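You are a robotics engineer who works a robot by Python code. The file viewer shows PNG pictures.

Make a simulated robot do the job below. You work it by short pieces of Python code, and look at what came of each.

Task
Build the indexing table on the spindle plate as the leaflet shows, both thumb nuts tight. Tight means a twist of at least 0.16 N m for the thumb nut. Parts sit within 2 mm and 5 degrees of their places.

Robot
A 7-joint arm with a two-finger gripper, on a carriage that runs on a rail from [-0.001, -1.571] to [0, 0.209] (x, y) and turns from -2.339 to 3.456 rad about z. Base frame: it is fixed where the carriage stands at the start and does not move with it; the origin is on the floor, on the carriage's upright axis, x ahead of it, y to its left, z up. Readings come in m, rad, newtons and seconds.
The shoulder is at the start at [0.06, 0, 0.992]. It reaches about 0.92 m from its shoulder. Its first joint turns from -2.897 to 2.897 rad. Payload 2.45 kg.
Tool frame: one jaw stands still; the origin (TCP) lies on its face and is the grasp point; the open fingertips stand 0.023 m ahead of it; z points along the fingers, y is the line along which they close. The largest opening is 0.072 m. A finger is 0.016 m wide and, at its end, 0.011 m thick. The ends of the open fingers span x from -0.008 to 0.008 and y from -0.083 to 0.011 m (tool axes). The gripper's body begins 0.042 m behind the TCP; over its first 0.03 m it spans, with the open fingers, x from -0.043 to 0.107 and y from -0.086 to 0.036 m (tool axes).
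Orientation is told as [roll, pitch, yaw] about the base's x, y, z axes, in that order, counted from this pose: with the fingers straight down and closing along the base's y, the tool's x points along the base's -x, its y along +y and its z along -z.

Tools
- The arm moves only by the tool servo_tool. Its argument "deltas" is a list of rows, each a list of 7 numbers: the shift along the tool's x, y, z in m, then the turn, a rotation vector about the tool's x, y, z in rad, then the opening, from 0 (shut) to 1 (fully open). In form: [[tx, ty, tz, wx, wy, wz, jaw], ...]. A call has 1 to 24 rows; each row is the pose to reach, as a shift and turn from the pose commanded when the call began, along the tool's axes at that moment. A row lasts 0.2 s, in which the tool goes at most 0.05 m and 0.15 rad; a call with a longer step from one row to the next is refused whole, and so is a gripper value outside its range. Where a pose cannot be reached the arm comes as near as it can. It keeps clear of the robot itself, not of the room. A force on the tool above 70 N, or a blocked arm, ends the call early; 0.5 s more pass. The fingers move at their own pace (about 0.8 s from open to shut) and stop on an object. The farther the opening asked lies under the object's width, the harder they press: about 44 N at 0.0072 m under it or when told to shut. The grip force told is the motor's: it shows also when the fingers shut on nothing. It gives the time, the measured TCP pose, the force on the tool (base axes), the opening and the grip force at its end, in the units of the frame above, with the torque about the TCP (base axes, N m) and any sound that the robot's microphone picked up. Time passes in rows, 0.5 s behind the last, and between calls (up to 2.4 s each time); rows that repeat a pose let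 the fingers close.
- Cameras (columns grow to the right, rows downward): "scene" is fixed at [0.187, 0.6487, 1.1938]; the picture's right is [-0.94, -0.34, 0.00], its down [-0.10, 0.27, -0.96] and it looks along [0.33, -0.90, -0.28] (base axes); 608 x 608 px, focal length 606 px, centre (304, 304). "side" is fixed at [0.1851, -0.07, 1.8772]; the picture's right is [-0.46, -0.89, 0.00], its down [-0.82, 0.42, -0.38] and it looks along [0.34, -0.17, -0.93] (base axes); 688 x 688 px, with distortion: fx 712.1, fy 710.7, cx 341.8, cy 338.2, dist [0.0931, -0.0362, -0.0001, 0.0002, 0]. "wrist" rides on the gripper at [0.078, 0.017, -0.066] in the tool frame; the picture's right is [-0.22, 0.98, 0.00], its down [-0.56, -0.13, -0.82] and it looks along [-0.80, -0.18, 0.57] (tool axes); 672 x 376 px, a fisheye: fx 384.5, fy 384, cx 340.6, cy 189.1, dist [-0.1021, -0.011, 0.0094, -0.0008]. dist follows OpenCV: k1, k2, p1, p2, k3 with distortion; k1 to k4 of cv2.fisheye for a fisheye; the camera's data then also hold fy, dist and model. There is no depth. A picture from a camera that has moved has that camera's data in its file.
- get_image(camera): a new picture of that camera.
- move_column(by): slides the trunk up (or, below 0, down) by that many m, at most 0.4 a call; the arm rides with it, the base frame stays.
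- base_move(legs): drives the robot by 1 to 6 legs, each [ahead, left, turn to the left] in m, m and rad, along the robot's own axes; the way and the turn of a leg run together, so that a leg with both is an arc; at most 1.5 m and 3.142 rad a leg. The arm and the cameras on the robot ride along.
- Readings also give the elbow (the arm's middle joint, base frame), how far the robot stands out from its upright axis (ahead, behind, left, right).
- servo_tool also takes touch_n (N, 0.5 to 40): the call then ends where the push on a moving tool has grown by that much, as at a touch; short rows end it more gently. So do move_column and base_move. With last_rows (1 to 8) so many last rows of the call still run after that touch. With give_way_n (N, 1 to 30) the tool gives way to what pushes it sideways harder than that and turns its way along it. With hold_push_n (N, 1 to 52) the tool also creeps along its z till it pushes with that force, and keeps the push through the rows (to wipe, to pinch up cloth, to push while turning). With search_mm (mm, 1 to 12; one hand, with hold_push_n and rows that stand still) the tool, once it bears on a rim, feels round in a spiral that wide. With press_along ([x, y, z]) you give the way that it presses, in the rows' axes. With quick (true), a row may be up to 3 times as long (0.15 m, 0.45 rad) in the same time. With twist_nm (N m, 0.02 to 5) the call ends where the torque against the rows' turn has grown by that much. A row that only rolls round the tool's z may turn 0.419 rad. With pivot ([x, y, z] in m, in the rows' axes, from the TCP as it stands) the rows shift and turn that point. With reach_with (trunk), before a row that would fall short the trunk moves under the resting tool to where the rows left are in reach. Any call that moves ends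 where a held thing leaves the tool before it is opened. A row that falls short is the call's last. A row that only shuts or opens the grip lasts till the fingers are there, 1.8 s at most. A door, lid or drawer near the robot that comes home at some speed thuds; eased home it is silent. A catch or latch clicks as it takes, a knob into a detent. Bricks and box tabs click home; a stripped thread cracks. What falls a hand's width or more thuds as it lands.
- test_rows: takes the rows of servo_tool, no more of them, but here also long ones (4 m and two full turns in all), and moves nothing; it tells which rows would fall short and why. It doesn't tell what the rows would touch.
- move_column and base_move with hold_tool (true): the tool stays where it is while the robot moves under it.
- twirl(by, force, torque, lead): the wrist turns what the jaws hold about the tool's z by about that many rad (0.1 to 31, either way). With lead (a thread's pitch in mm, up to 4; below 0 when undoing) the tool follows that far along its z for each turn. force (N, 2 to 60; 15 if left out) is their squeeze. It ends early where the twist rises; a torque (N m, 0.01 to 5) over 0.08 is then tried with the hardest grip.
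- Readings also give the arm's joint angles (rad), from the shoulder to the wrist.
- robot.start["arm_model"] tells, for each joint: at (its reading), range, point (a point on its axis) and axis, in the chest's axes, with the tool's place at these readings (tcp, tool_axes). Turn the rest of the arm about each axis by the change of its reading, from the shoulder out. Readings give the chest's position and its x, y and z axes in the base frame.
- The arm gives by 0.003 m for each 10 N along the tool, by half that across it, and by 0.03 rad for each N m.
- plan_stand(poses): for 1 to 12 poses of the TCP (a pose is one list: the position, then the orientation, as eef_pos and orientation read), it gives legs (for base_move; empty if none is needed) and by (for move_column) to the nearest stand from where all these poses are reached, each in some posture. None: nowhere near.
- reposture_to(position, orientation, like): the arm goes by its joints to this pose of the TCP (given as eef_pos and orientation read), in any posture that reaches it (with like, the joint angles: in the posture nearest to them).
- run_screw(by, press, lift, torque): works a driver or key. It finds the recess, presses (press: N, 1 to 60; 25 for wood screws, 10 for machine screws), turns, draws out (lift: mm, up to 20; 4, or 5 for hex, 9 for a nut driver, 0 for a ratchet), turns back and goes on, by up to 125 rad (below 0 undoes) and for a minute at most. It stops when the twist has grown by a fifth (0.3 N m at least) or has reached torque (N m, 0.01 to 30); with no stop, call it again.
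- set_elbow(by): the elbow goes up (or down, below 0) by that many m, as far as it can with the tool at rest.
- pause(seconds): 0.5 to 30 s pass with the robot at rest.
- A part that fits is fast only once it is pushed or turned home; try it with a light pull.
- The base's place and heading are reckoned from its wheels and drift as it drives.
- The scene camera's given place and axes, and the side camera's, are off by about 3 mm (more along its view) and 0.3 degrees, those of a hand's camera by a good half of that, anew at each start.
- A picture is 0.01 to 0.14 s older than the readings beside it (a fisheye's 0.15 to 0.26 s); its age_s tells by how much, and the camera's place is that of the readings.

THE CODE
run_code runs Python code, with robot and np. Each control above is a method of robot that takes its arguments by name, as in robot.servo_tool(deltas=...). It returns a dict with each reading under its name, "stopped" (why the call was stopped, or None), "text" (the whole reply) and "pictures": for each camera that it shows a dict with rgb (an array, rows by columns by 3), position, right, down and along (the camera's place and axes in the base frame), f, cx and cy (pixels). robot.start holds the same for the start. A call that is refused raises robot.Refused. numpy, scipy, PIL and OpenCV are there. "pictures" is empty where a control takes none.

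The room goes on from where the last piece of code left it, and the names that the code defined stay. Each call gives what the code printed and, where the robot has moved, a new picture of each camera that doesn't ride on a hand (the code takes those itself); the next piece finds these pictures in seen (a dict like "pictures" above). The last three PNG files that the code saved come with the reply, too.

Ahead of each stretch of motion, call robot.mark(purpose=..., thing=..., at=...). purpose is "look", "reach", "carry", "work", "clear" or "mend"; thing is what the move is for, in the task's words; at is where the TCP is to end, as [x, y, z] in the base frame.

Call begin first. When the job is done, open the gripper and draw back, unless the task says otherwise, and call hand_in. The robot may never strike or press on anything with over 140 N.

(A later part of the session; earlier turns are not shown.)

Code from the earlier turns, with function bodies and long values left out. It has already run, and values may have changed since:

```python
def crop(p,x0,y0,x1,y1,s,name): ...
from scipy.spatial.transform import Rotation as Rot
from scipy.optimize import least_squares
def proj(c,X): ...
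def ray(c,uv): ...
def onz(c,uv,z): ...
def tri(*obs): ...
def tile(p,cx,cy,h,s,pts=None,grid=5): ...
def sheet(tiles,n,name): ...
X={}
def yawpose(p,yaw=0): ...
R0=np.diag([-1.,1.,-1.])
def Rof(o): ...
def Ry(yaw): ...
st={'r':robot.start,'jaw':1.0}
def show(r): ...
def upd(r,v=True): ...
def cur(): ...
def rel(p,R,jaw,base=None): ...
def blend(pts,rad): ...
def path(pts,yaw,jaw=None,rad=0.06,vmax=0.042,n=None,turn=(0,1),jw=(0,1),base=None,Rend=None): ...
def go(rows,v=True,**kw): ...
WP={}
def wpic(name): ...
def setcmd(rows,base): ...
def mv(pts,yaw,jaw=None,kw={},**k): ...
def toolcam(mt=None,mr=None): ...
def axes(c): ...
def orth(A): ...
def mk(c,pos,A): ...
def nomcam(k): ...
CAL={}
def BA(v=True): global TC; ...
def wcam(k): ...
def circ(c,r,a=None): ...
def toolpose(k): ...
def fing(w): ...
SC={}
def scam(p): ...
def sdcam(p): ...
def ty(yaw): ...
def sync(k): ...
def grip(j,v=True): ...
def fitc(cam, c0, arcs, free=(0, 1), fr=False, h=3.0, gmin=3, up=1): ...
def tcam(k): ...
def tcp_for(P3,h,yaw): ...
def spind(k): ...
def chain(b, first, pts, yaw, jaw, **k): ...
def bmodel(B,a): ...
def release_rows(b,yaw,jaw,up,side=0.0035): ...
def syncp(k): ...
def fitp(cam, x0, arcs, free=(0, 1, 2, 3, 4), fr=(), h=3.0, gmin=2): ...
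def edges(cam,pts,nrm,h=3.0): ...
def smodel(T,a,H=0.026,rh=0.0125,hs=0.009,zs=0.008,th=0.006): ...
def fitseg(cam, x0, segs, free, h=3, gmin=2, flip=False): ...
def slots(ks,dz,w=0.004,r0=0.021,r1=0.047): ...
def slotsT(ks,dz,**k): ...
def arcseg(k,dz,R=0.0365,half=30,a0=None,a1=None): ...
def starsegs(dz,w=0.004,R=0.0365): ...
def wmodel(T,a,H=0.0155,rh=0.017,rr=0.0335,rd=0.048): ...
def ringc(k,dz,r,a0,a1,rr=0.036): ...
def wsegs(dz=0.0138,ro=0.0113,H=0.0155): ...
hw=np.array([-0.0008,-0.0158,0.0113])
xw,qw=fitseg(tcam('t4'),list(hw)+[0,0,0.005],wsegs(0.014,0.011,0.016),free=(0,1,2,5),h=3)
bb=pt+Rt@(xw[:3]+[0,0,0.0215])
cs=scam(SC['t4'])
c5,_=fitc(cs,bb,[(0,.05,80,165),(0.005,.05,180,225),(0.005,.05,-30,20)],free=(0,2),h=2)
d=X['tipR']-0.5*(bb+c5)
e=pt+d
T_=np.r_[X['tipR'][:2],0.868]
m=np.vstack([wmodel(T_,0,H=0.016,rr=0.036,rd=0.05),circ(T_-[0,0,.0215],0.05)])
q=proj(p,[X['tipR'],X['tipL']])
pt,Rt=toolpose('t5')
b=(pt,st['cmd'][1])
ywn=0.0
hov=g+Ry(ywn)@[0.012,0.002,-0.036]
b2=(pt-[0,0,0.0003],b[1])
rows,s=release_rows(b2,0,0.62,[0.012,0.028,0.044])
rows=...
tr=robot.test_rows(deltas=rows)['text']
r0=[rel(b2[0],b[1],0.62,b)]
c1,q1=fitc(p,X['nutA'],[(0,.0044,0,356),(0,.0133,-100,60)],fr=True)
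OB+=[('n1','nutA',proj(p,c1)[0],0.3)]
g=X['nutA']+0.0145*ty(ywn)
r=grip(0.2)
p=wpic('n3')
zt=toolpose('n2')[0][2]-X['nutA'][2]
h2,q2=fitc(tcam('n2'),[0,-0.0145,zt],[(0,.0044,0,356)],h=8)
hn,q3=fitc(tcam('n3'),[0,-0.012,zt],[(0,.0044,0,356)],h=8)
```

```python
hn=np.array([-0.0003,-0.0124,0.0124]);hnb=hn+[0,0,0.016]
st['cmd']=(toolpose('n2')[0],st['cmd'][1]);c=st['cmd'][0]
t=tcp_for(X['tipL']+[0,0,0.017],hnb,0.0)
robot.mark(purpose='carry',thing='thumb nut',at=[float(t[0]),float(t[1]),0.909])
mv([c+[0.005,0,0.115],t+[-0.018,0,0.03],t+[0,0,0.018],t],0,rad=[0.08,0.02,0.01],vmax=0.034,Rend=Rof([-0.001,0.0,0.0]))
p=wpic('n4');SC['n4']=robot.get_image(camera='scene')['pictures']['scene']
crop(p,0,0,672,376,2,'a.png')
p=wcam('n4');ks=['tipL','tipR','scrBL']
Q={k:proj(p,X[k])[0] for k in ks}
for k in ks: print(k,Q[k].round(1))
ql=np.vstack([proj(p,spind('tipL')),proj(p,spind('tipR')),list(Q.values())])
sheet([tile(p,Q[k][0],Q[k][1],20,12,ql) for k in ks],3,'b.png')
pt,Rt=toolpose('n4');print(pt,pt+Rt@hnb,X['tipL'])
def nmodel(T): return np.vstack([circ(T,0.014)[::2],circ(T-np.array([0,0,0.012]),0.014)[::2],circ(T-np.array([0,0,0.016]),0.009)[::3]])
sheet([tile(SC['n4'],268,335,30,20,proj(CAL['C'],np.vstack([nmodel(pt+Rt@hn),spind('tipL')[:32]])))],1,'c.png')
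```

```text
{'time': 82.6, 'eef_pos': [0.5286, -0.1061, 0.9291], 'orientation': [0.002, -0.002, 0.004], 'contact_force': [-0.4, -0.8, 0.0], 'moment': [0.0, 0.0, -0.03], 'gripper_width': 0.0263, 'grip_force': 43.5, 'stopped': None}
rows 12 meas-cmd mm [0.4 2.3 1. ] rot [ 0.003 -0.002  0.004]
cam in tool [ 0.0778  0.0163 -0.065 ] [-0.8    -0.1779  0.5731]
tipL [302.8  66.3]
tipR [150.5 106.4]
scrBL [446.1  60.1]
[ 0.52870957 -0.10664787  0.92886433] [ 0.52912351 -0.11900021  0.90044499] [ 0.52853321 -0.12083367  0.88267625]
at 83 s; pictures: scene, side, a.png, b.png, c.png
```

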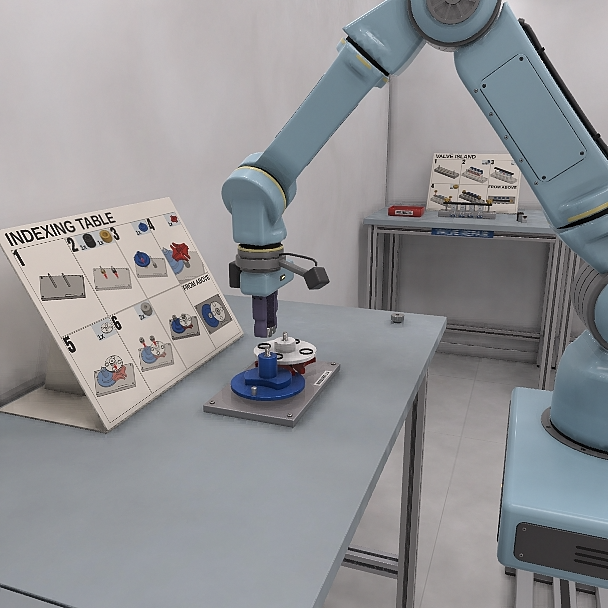

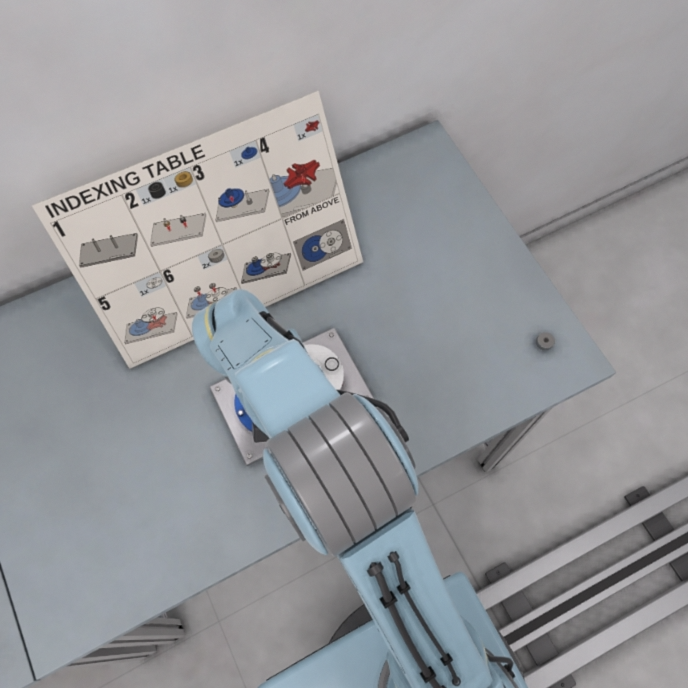

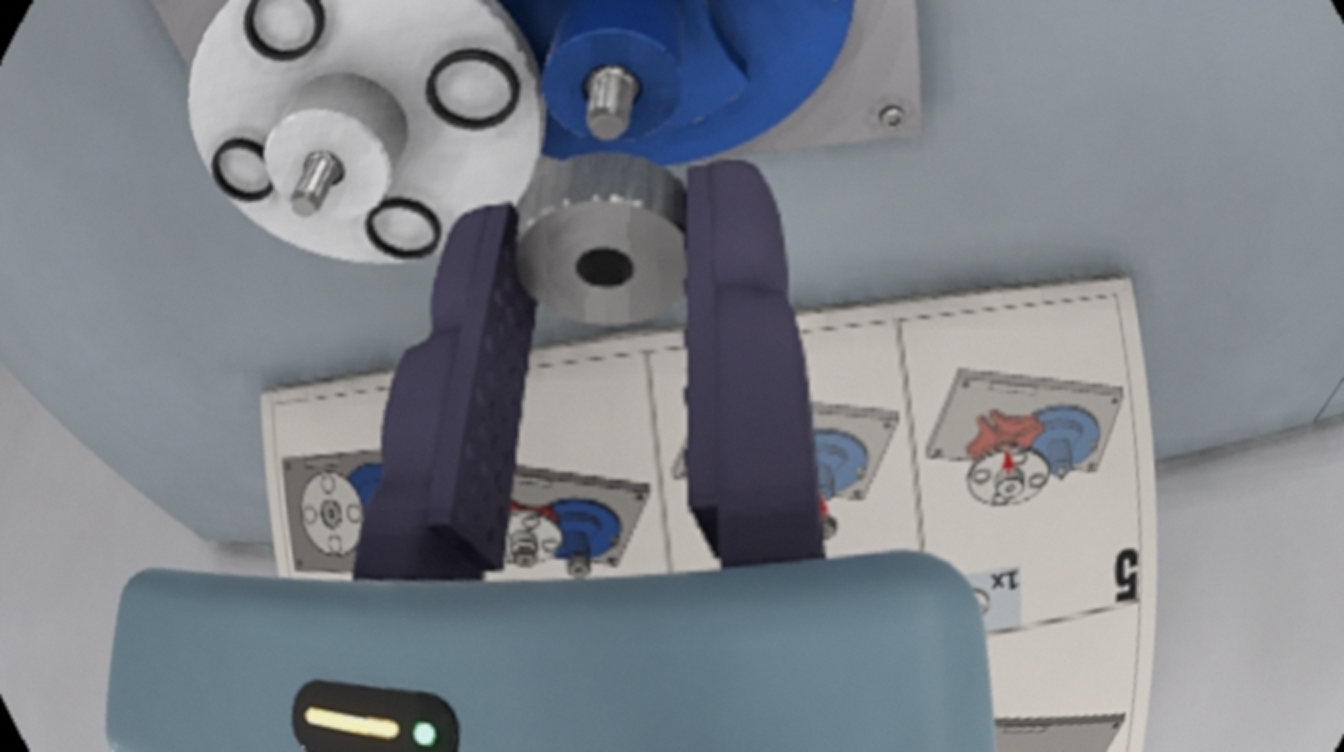

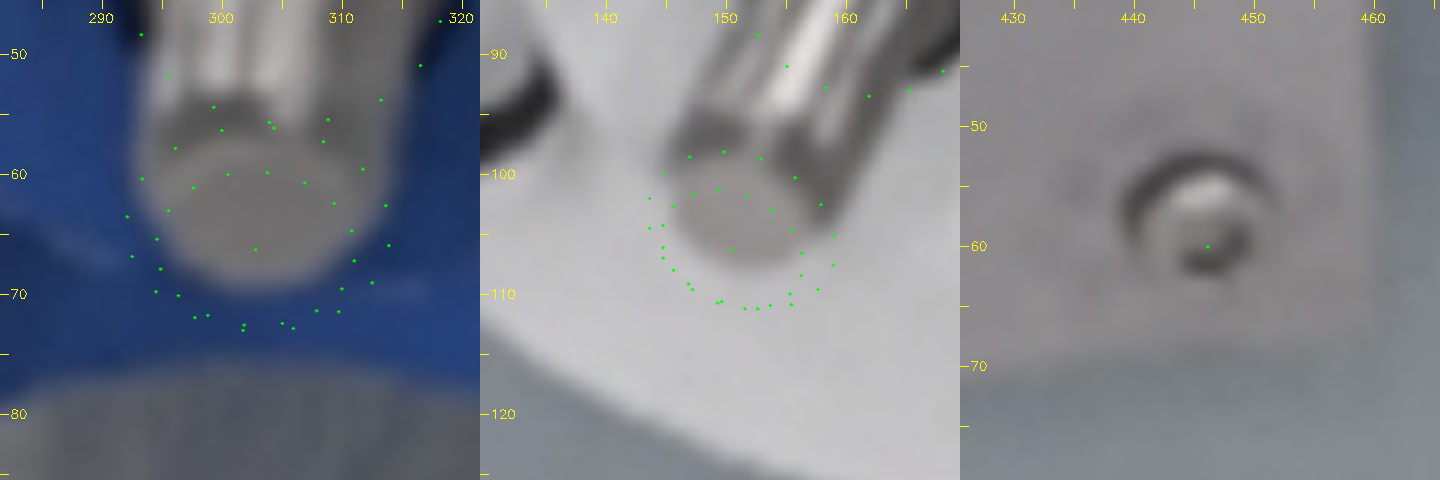

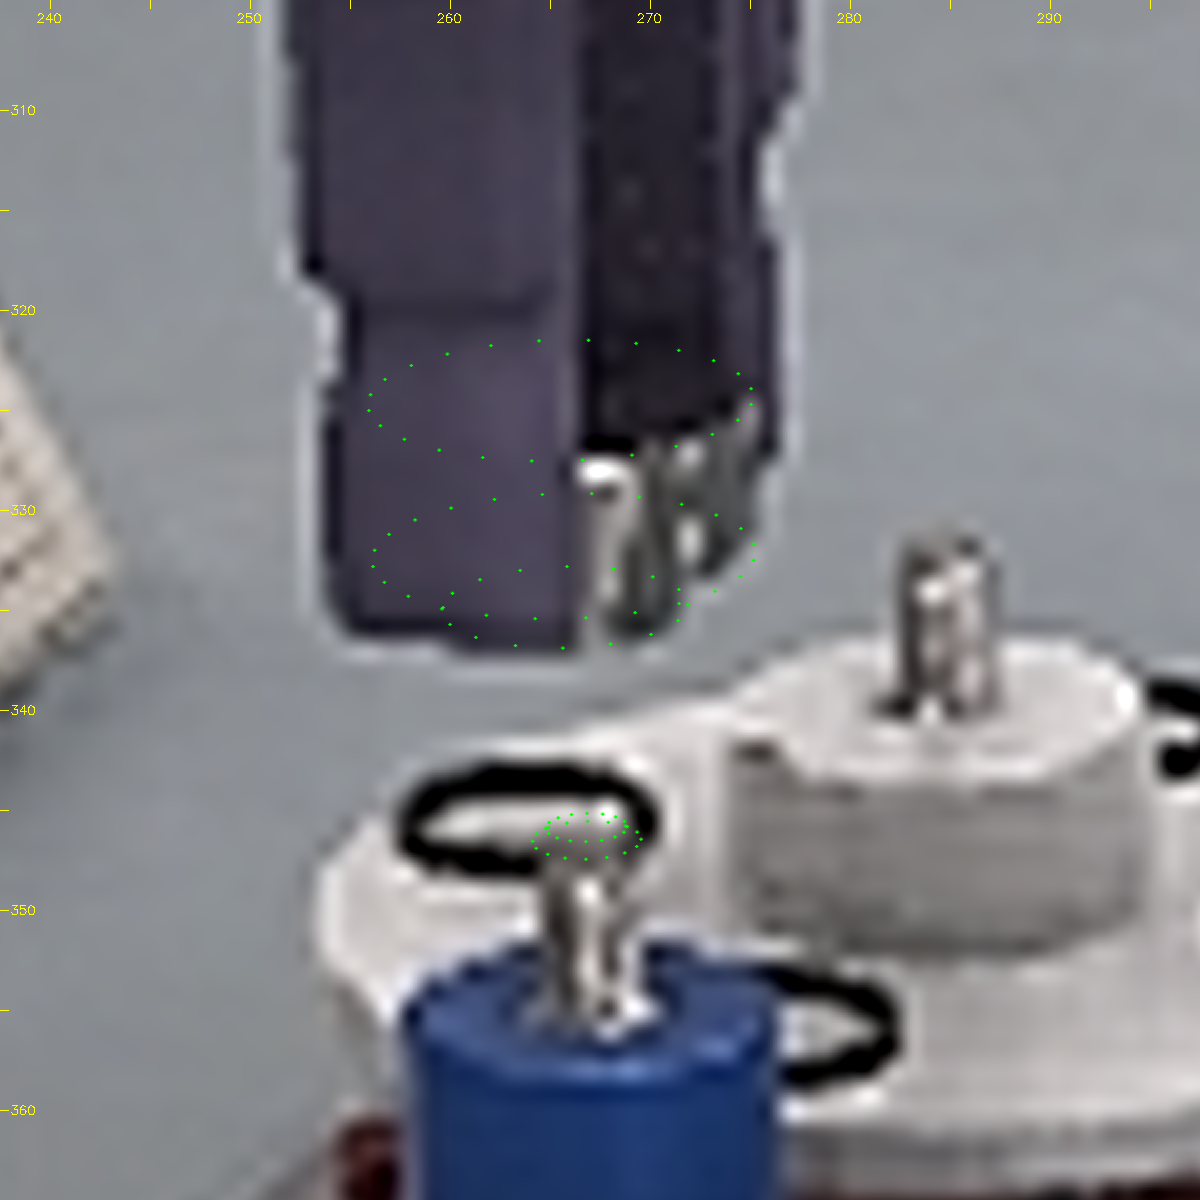

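```python
OB+=[('n4','tipL',(303.0,63.3),.4),('n4','tipR',(151.3,103.3),.4),('n4','scrBL',(445.6,57.9),.8)]
BA(False)
hn,q3=fitc(tcam('n4'),hn,[(0,.0043,0,356)],h=3);hnb=hn+[0,0,0.016]
pt,Rt=toolpose('n4');bb=pt+Rt@hnb;print(pt,Rot.from_matrix(Rt@R0.T).as_euler('xyz'),bb,X['tipL'])
d=X['tipL']-bb;d[2]=0;print(d)
assert np.linalg.norm(d)<0.0035
st['cmd']=(pt,st['cmd'][1])
e=pt+d;e[2]=pt[2]-(bb[2]-X['tipL'][2])-0.014
r=mv([pt+d-[0,0,0.006],e],0,rad=0.003,vmax=0.003,Rend=st['cmd'][1],kw=dict(touch_n=4))
print(r['text'])
p=wpic('n5');SC['n5']=robot.get_image(camera='scene')['pictures']['scene'];crop(p,0,0,672,376,2,'a.png')
p=wcam('n5');ks=['tipR','scrBL']
Q={k:proj(p,X[k])[0] for k in ks}
for k in ks: print(k,Q[k].round(1))
ql=np.vstack([proj(p,spind('tipL')),proj(p,spind('tipR')),list(Q.values())])
sheet([tile(p,Q[k][0],Q[k][1],20,12,ql) for k in ks]+[tile(p,305,95,60,4,ql,grid=10)],3,'b.png')
pt,Rt=toolpose('n5');print(pt,pt+Rt@hnb,X['tipL'])
sheet([tile(SC['n5'],268,340,30,20,proj(CAL['C'],np.vstack([nmodel(pt+Rt@hn),spind('tipL')[:32]])))],1,'c.png')
```

```text
fit [-0.0004 -0.0123  0.0124] r [0.0043] rms 0.24 n 90 / 90
[ 0.52916118 -0.10678985  0.92996402] [ 0.00139688 -0.00234989  0.00477746] [ 0.52968003 -0.11903689  0.90154788] [ 0.52849717 -0.12089199  0.88264446]
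[-0.00118286 -0.0018551   0.        ]
{'time': 85.8, 'eef_pos': [0.5285, -0.1088, 0.9038], 'orientation': [0.003, -0.002, 0.006], 'contact_force': [0.0, -0.6, 0.3], 'moment': [0.07, 0.03, 0.0], 'gripper_width': 0.0263, 'grip_force': 43.4, 'stopped': "stopped in row 13: the force on the tool changed by as much as was asked; the commanded pose now lies on the row's line, as far along as the tool got"}
rows 16 meas-cmd mm [ 0.5 -0.2  6.7] rot [ 0.004 -0.002  0.006]
time: 85.8
eef_pos: [0.5285, -0.1088, 0.9038]
orientation: [0.003, -0.002, 0.006]
contact_force: [0.0, -0.6, 0.3]
moment: [0.07, 0.03, 0.0]
gripper_width: 0.0263
grip_force: 43.4
joint angles: [-0.133, 0.543, -0.063, 1.948, -0.141, 0.756, -0.164]
elbow: [0.3004, -0.1175, 1.3172]
joints allow a turn about the tool's z of: [5.236, -3.491]
trunk travel left (down, up): [-0.475, 0.115]
robot x, y, heading: [-0.0016, -0.1506, 0.002]
stands out: [0.582, 0.228, 0.568, 1.632]
chest position: [0.001, -0.1499, 0.9908]
chest axes: [[1.0, 0.0, 0.0], [0.0, 1.0, 0.0], [0.0, 0.0, 1.0]]
stopped in row 13: the force on the tool changed by as much as was asked; the commanded pose now lies on the row's line, as far along as the tool got
cam in tool [ 0.0788  0.0174 -0.0648] [-0.799  -0.1795  0.5738]
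tipR [135.7 150.9]
scrBL [459.4  87.3]
[ 0.52807991 -0.10892082  0.90342183] [ 0.52858642 -0.12113709  0.87499223] [ 0.52849717 -0.12089199  0.88264446]
at 86 s; pictures: scene, side, a.png, b.png, c.png
```

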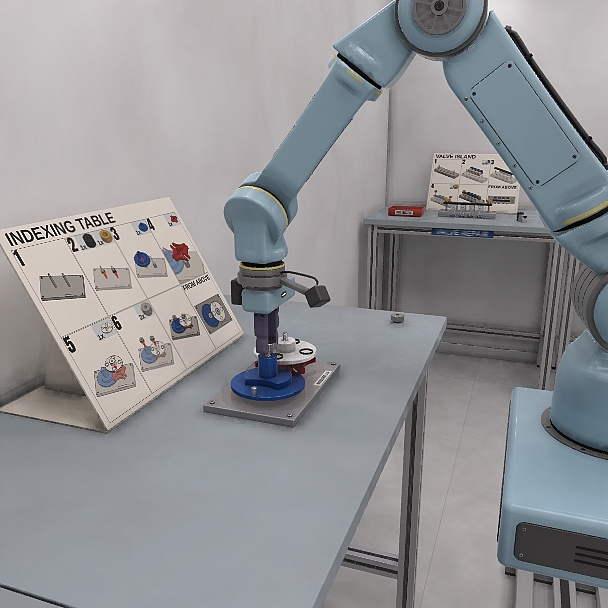

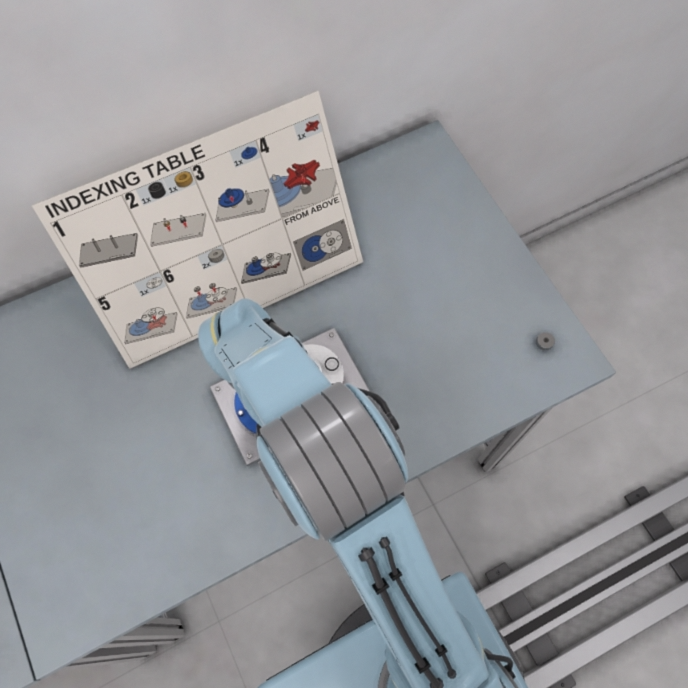

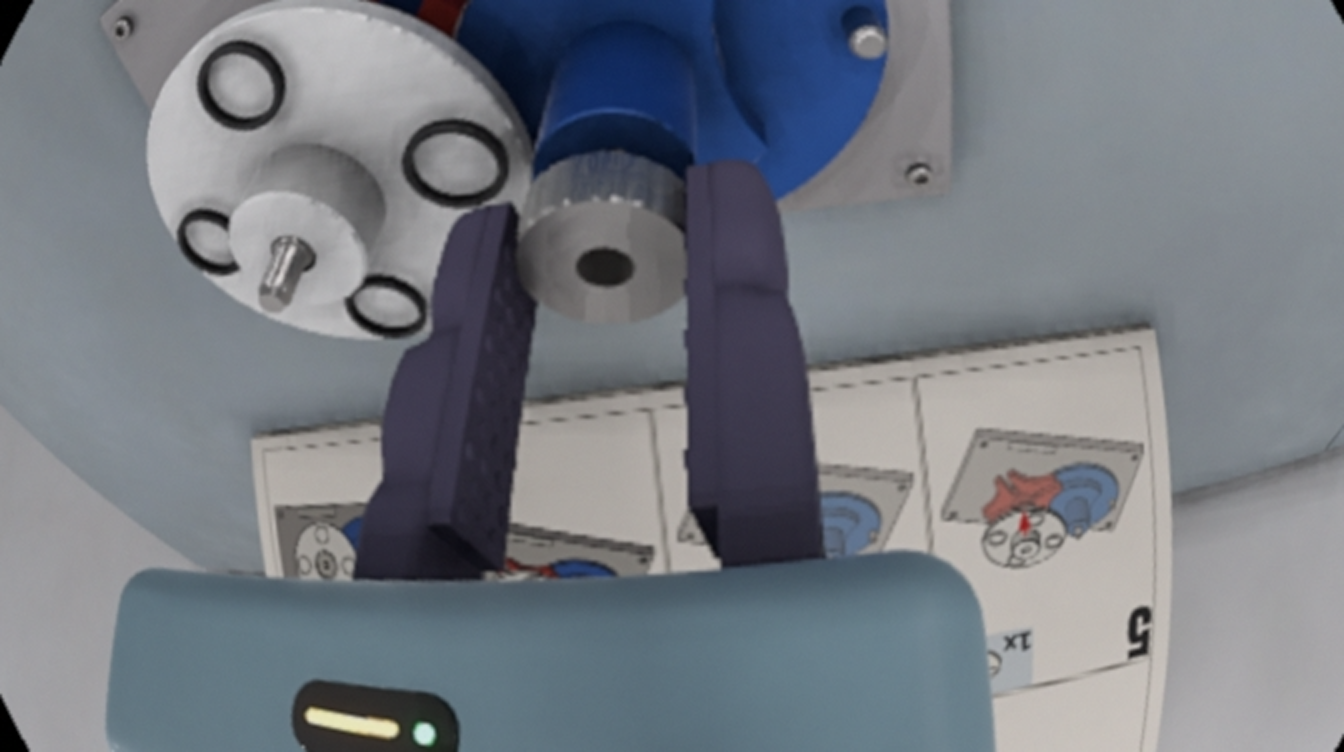

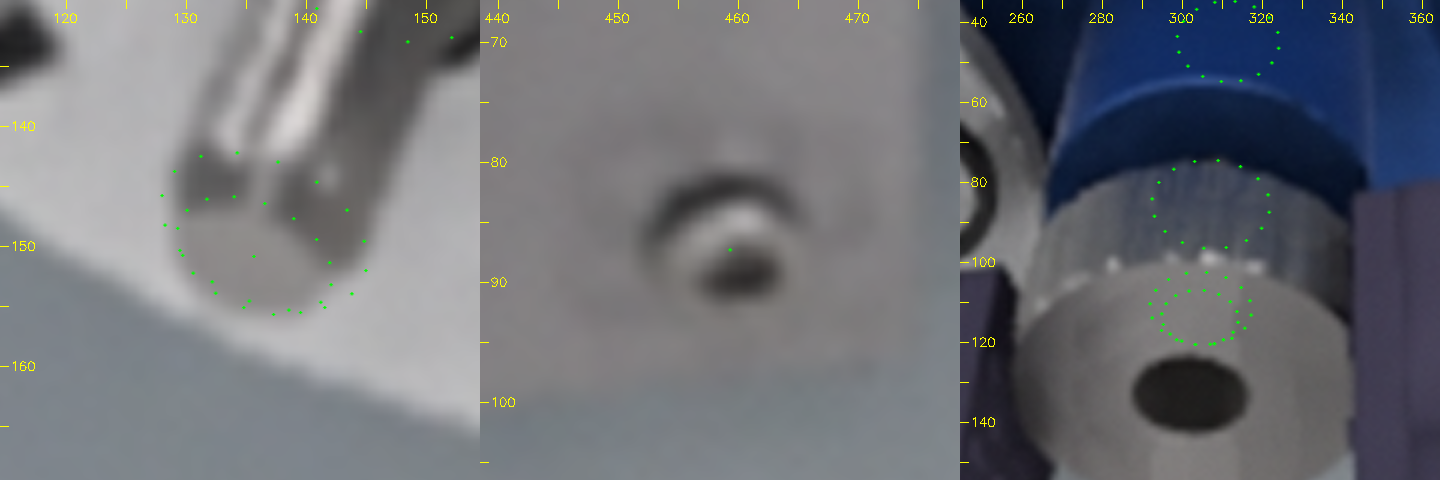

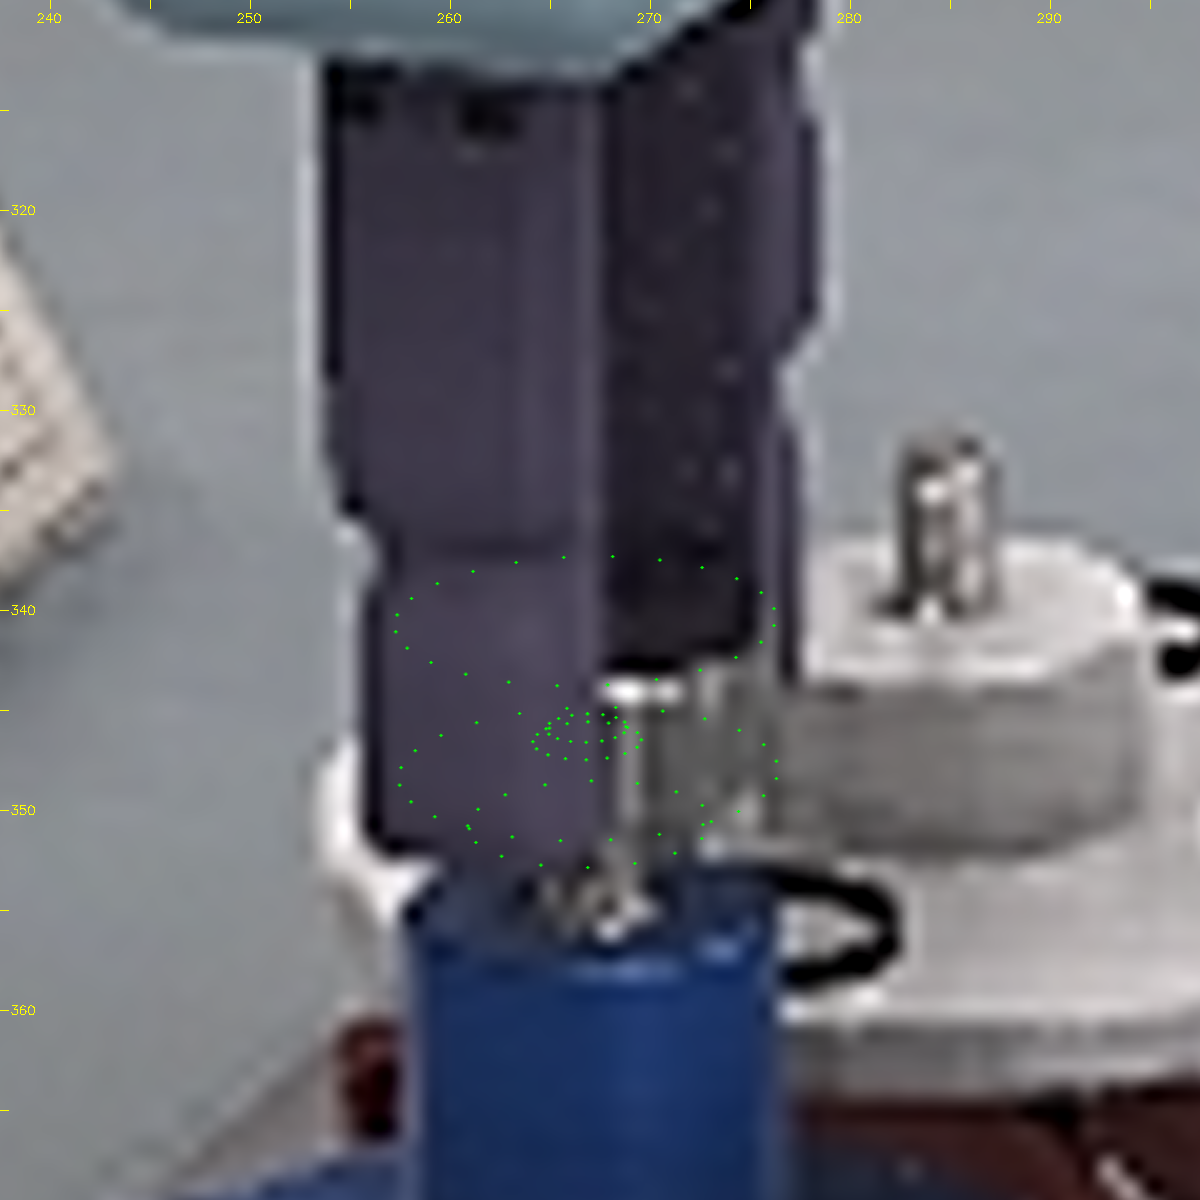

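```python
robot.mark(purpose='work',thing='thumb nut',at=[float(pt[0]),float(pt[1]),0.897])
r=upd(robot.twirl(by=31,lead=1.25,torque=0.25,force=15));print(r['text'])
p=wpic('n6');SC['n6']=robot.get_image(camera='scene')['pictures']['scene'];crop(p,0,0,672,376,2,'a.png')
sheet([tile(SC['n6'],268,345,30,20,proj(CAL['C'],nmodel(np.r_[X['tipL'][:2],0.8847])))],1,'c.png')
```

```text
{'time': 124.6, 'eef_pos': [0.5185, -0.1116, 0.901], 'orientation': [0.007, 0.006, 0.874], 'contact_force': [3.2, -0.1, -0.3], 'moment': [-0.01, 0.03, 0.02], 'gripper_width': 0.0267, 'grip_force': 43.2, 'stopped': 'the arm has no room for the strokes'}
time: 124.6
eef_pos: [0.5185, -0.1116, 0.901]
orientation: [0.007, 0.006, 0.874]
contact_force: [3.2, -0.1, -0.3]
moment: [-0.01, 0.03, 0.02]
gripper_width: 0.0267
grip_force: 43.2
joint angles: [-0.836, 1.754, -2.018, 1.977, 0.283, 2.843, 3.028]
elbow: [0.3549, 0.1238, 0.9319]
trunk travel left (down, up): [-0.473, 0.117]
robot x, y, heading: [-0.0016, -0.1506, 0.002]
stands out: [0.593, 0.228, 0.568, 1.632]
chest position: [0.0017, -0.1496, 0.9888]
chest axes: [[1.0, 0.0, -0.0004], [0.0, 1.0, 0.0], [0.0004, 0.0, 1.0]]
fingers rolled: 5.219
strokes: 7
stopped: the arm has no room for the strokes
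cam in tool [ 0.0787  0.0168 -0.0646] [-0.799  -0.1795  0.5739]
at 125 s; pictures: scene, side, a.png, c.png
```

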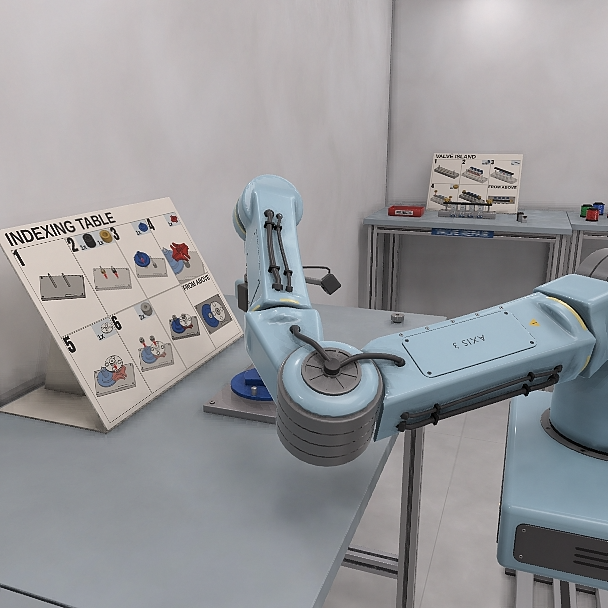

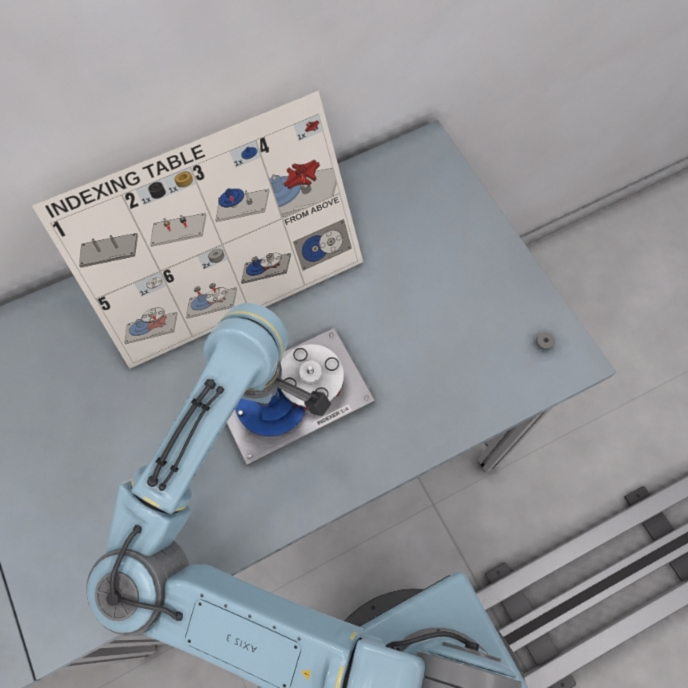

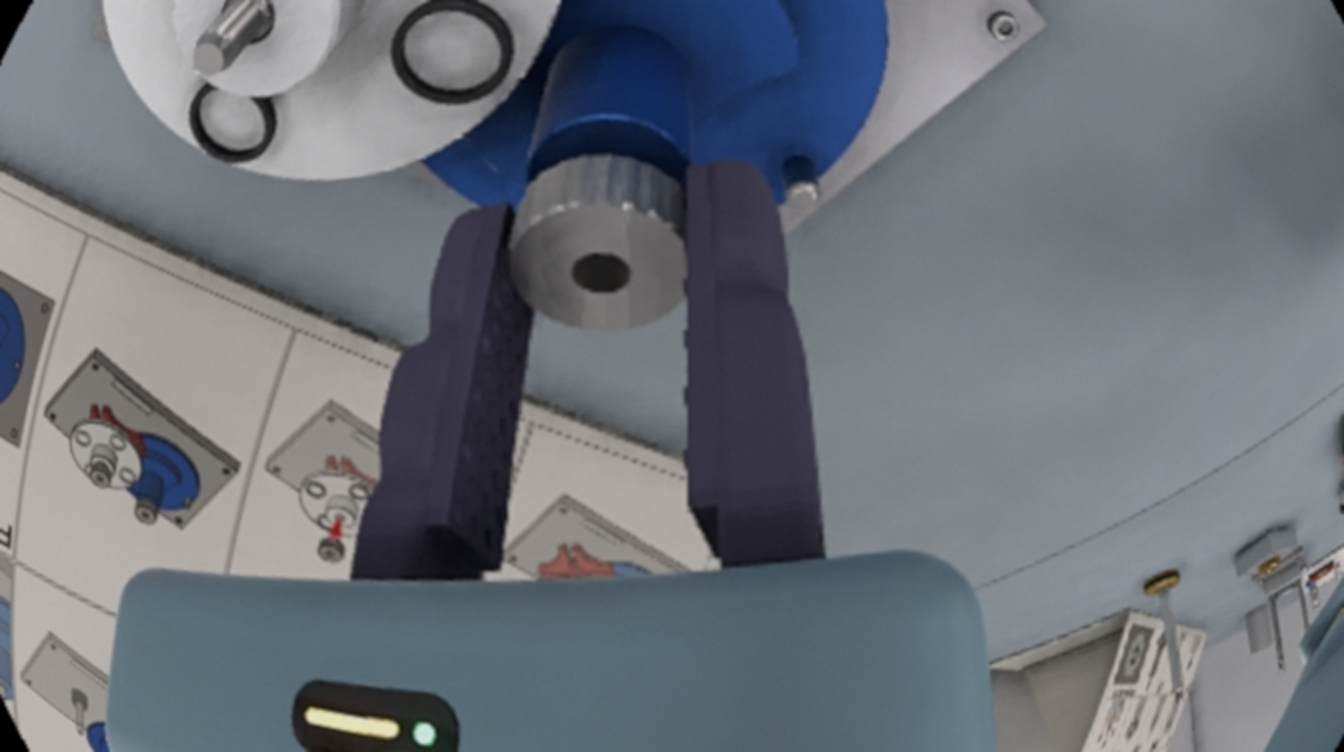

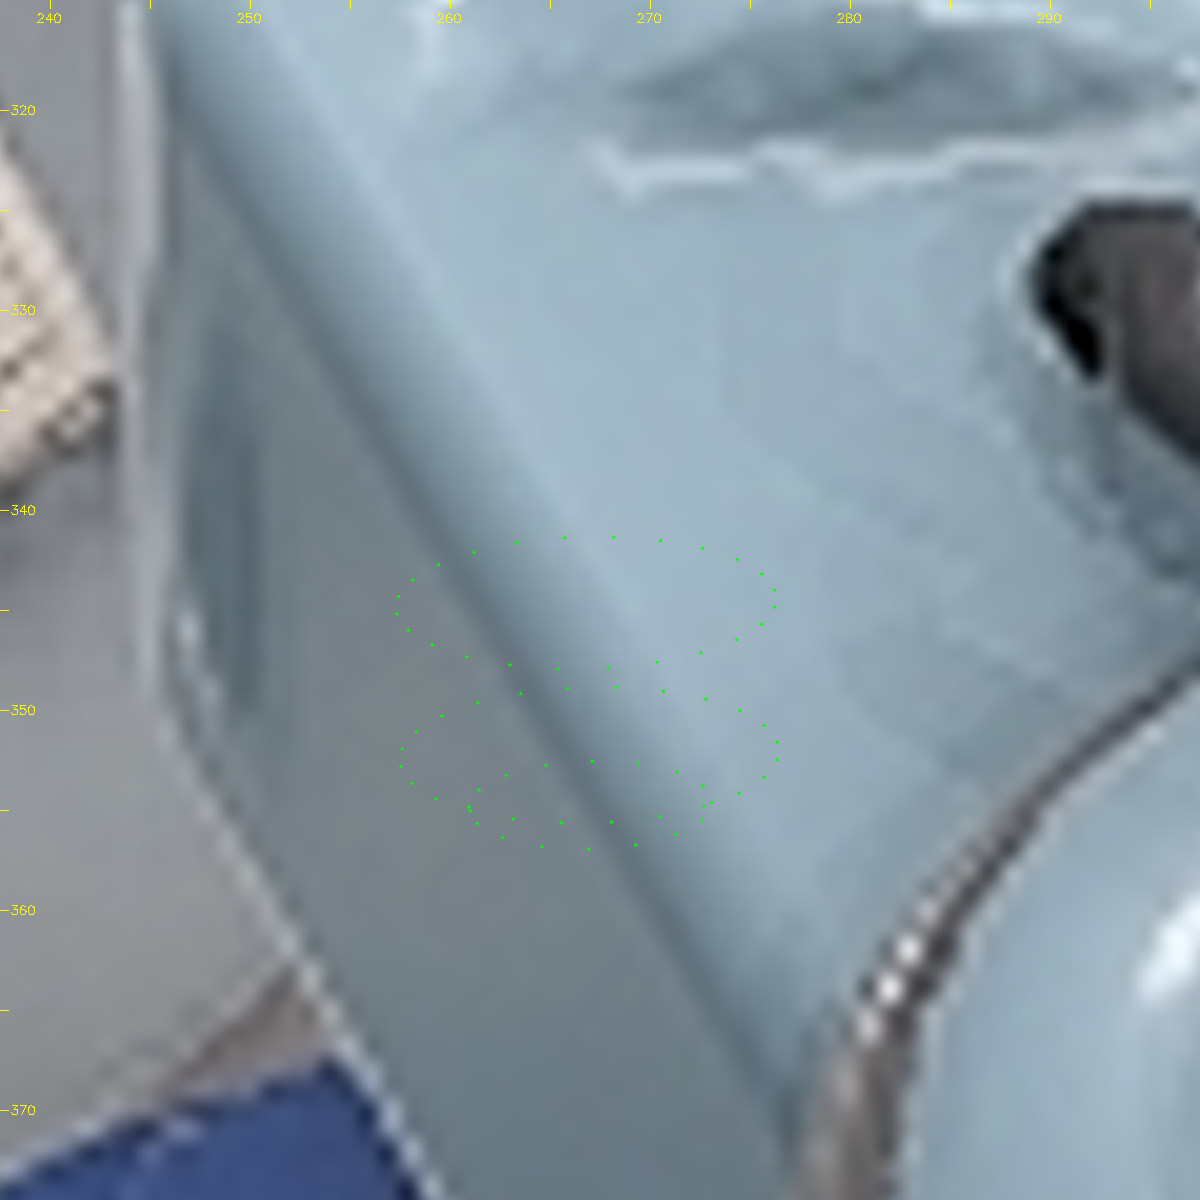

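```python
AM=robot.start['arm_model'];AT=np.array(AM['at']);PT=np.array(AM['point']);AX=np.array(AM['axis']);AX/=np.linalg.norm(AX,axis=1,keepdims=True)
RG=np.array(AM['range']);TA=orth(np.array(AM['tool_axes']).T)
CH=np.array([0.001,-0.1499,0.9908])
def fk(q,ch=CH):
    R=np.eye(3);t=np.zeros(3);pts=[]
    for i in range(7):
        pts.append(R@PT[i]+t+ch)
        Ri=Rot.from_rotvec(AX[i]*(q[i]-AT[i])).as_matrix()
        t=t+R@(PT[i]-Ri@PT[i]);R=R@Ri
    return R@np.array(AM['tcp'])+t+ch,R@TA,np.array(pts)
qn=np.array(st['r']['joint angles']);q0=np.array([-0.133,0.543,-0.063,1.948,-0.141,0.756,-0.164])
for q in(qn,q0):
    p_,R_,pts=fk(q);print(p_.round(4),Rot.from_matrix(R_@R0.T).as_euler('xyz').round(3),pts[3].round(3))
def ik(p,R,qi,j3=None):
    def f(q):
        a,B,_=fk(q);return np.r_[(a-p)*5,Rot.from_matrix(B@R.T).as_rotvec(),(q[2]-j3) if j3 is not None else 0]
    return least_squares(f,qi).x
p_,R_,_=fk(qn);q=qn.copy()
for j3 in np.linspace(qn[2],0,15):
    q=ik(p_,R_,q,j3);print(q.round(2),fk(q)[2][3].round(3))
```

```text
[ 0.5192 -0.1133  0.9015] [0.007 0.005 0.873] [0.356 0.125 0.933]
[ 0.5287 -0.1095  0.9026] [ 0.001 -0.002  0.003] [ 0.302 -0.12   1.319]
[-0.84  1.75 -2.02  1.98  0.28  2.84  3.03] [0.356 0.125 0.933]
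[-0.89  1.61 -1.87  1.98  0.58  2.38  3.42] [0.344 0.143 0.986]
[-0.93  1.45 -1.73  1.98  0.7   2.06  3.65] [0.332 0.15  1.045]
[-0.94  1.29 -1.59  1.98  0.74  1.78  3.83] [0.32  0.143 1.105]
[-0.93  1.13 -1.44  1.98  0.74  1.54  4.  ] [0.311 0.125 1.159]
[-0.9   0.99 -1.3   1.98  0.71  1.34  4.15] [0.304 0.098 1.205]
[-0.85  0.87 -1.15  1.98  0.65  1.18  4.29] [0.299 0.068 1.24 ]
[-0.78  0.78 -1.01  1.98  0.57  1.06  4.43] [0.296 0.037 1.266]
[-0.7   0.7  -0.86  1.98  0.48  0.96  4.57] [0.295 0.008 1.285]
[-0.61  0.64 -0.72  1.98  0.38  0.89  4.7 ] [ 0.294 -0.019  1.298]
[-0.51  0.6  -0.58  1.98  0.27  0.83  4.82] [ 0.295 -0.044  1.308]
[-0.4   0.57 -0.43  1.98  0.16  0.79  4.94] [ 0.295 -0.067  1.314]
[-0.3   0.55 -0.29  1.98  0.05  0.77  5.06] [ 0.296 -0.089  1.318]
[-0.19  0.53 -0.14  1.98 -0.07  0.75  5.18] [ 0.297 -0.11   1.321]
[-0.08  0.53 -0.    1.98 -0.19  0.75  5.29] [ 0.299 -0.131  1.322]
at 125 s; pictures: none, as the robot has not moved
```

```python
pt,Rt=toolpose('n6');hn6,_=fitc(tcam('n6'),[0,-0.0127,0.0115],[(0,.0043,0,356)],h=5);print(pt+Rt@hn6)
robot.mark(purpose='mend',thing='thumb nut',at=list(pt))
J=0.54;G=0.005
rows=[[0,0,0,0,0,0,J],[0,G*0.6,0,0,0,0,J],[0,G,0,0,0,0,J]]+[[0,G,0,0,0,-w_,J] for w_ in np.arange(1,9)*0.149]
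r=go(rows,pivot=[0,-0.0127-G,0]);print(r['text'])
p=wpic('n7');crop(p,0,0,672,376,2,'a.png')
```

```text
fit [-0.0005 -0.0128  0.0115] r [0.0043] rms 0.18 n 90 / 90
[ 0.52856744 -0.12004673  0.88893852]
{'time': 127.5, 'eef_pos': [0.5133, -0.1288, 0.9004], 'orientation': [0.01, -0.004, 2.059], 'contact_force': [0.0, 0.0, -0.2], 'moment': [0.0, 0.01, 0.01], 'gripper_width': 0.0389, 'grip_force': 0.1, 'stopped': None}
time: 127.5
eef_pos: [0.5133, -0.1288, 0.9004]
orientation: [0.01, -0.004, 2.059]
contact_force: [0.0, 0.0, -0.2]
moment: [0.0, 0.01, 0.01]
gripper_width: 0.0389
grip_force: 0.1
joint angles: [-0.871, 1.599, -1.861, 1.998, 0.588, 2.351, 2.208]
elbow: [0.3508, 0.1346, 0.99]
joints allow a turn about the tool's z of: [1.222, -6.283]
trunk travel left (down, up): [-0.473, 0.117]
robot x, y, heading: [-0.0016, -0.1506, 0.002]
stands out: [0.593, 0.228, 0.568, 1.632]
chest position: [0.0013, -0.1497, 0.9892]
chest axes: [[1.0, 0.0, 0.0], [0.0, 1.0, 0.0], [0.0, 0.0, 1.0]]
cam in tool [ 0.0771  0.0164 -0.0641] [-0.8007 -0.178   0.572 ]
at 128 s; pictures: scene, side, a.png
```

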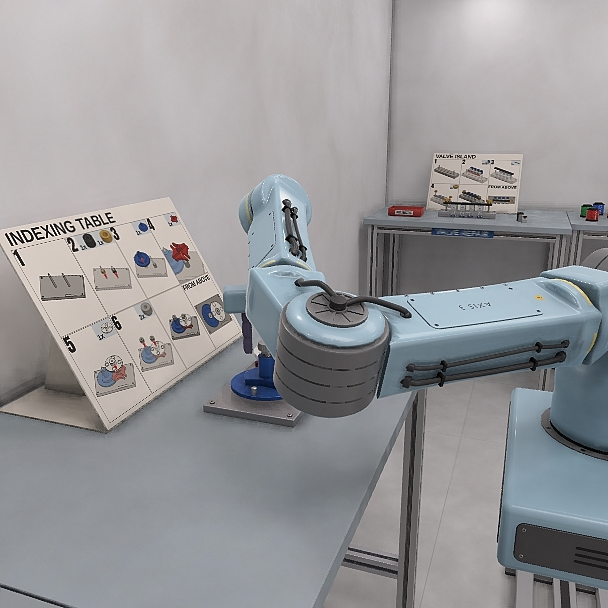

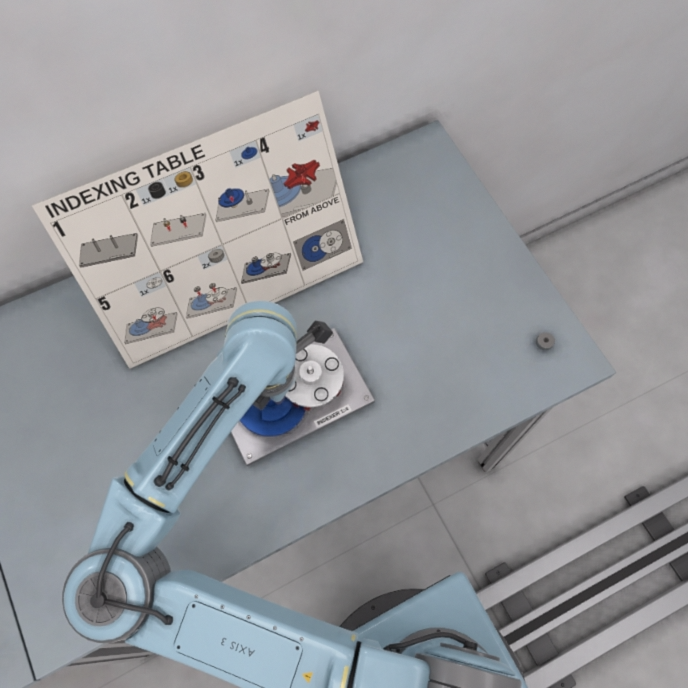

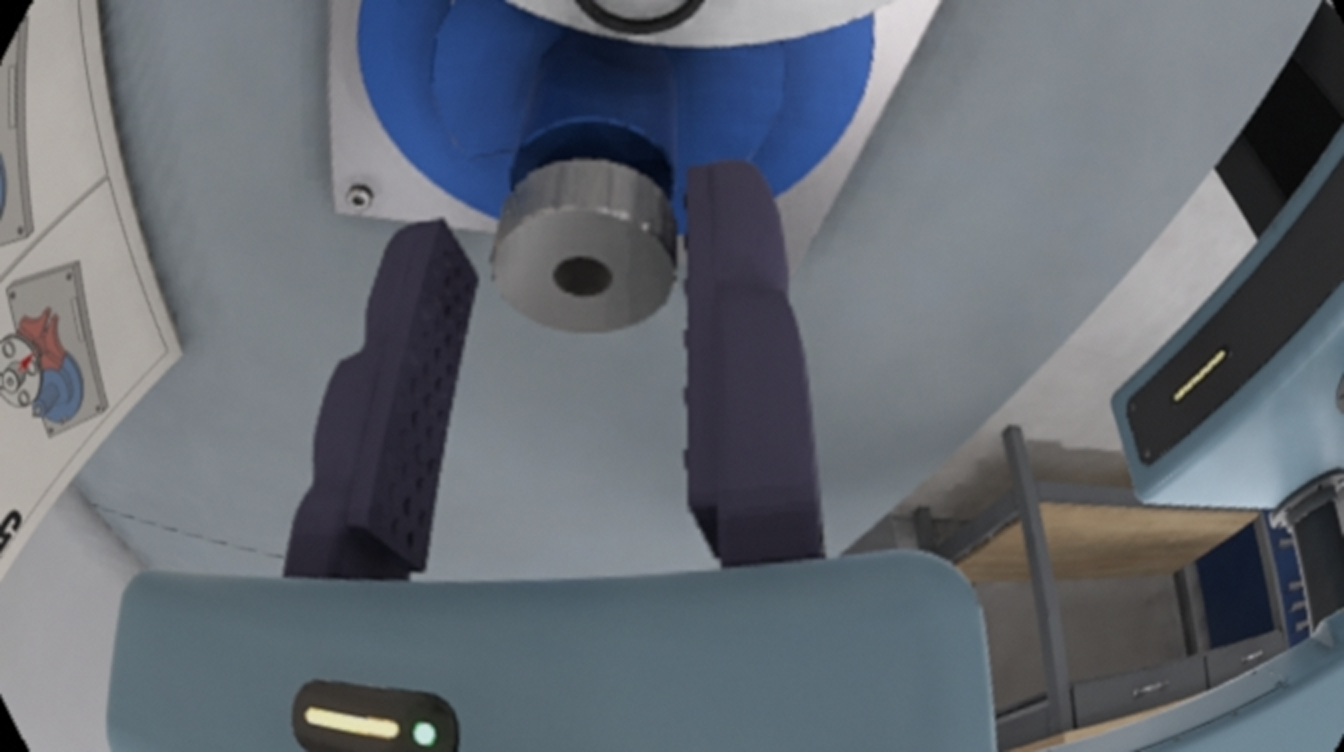

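```python
hn7,_=fitc(tcam('n7'),[0,-0.0155,0.0113],[(0,.0043,0,356)],h=6)
dx,dy=hn7[0],hn7[1]+0.018
rows=[[dx*min(1,i/2),dy*min(1,i/2),0,0,0,-0.149*i,J] for i in range(1,12)]
r=go(rows,pivot=[0,-0.018,0]);print(r['joint angles'],r['elbow'])
p=wpic('n8');hn8,_=fitc(tcam('n8'),[0,-0.018,0.0113],[(0,.0043,0,356)],h=8)
if abs(hn8[1]+0.018)<0.0025 and np.linalg.norm(r['contact_force'])<3:
    r=upd(robot.set_elbow(by=round(1.32-r['elbow'][2],3)));print(r['text'])
    p=wpic('n9');hn9,_=fitc(tcam('n9'),[0,-0.018,0.0113],[(0,.0043,0,356)],h=8)
crop(p,0,0,672,376,2,'a.png')
```

```text
fit [-0.0004 -0.0157  0.0113] r [0.0043] rms 0.22 n 90 / 90
{'time': 130.2, 'eef_pos': [0.5359, -0.1365, 0.9001], 'orientation': [-0.005, -0.006, -2.585], 'contact_force': [-0.8, 0.4, 0.7], 'moment': [-0.04, 0.03, -0.02], 'gripper_width': 0.0389, 'grip_force': 0.1, 'stopped': None}
[-0.867, 1.307, -1.581, 1.92, 0.745, 1.808, 0.977] [0.3383, 0.1239, 1.0989]
cam in tool [ 0.0777  0.0179 -0.065 ] [-0.7987 -0.1802  0.5741]
fit [ 0.0001 -0.0156  0.0113] r [0.0043] rms 0.25 n 90 / 90
{'time': 133.2, 'eef_pos': [0.5351, -0.1381, 0.9011], 'orientation': [-0.014, -0.006, -2.589], 'contact_force': [0.6, -0.1, -0.2], 'moment': [-0.02, -0.03, -0.01], 'gripper_width': 0.0389, 'grip_force': 0.1, 'stopped': None}
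time: 133.2
eef_pos: [0.5351, -0.1381, 0.9011]
orientation: [-0.014, -0.006, -2.589]
contact_force: [0.6, -0.1, -0.2]
moment: [-0.02, -0.03, -0.01]
gripper_width: 0.0389
grip_force: 0.1
joint angles: [-0.154, 0.565, -0.175, 1.916, -0.049, 0.798, 2.262]
elbow: [0.3069, -0.1185, 1.3144]
trunk travel left (down, up): [-0.473, 0.117]
robot x, y, heading: [-0.0016, -0.1506, 0.002]
stands out: [0.64, 0.228, 0.568, 1.632]
chest position: [0.0002, -0.1493, 0.9898]
chest axes: [[1.0, 0.0, 0.0], [0.0, 1.0, 0.0001], [0.0, -0.0001, 1.0]]
cam in tool [ 0.0789  0.0164 -0.0639] [-0.7998 -0.1794  0.5729]
fit [-0.0001 -0.0158  0.0113] r [0.0043] rms 0.16 n 90 / 90
at 133 s; pictures: scene, side, a.png
```

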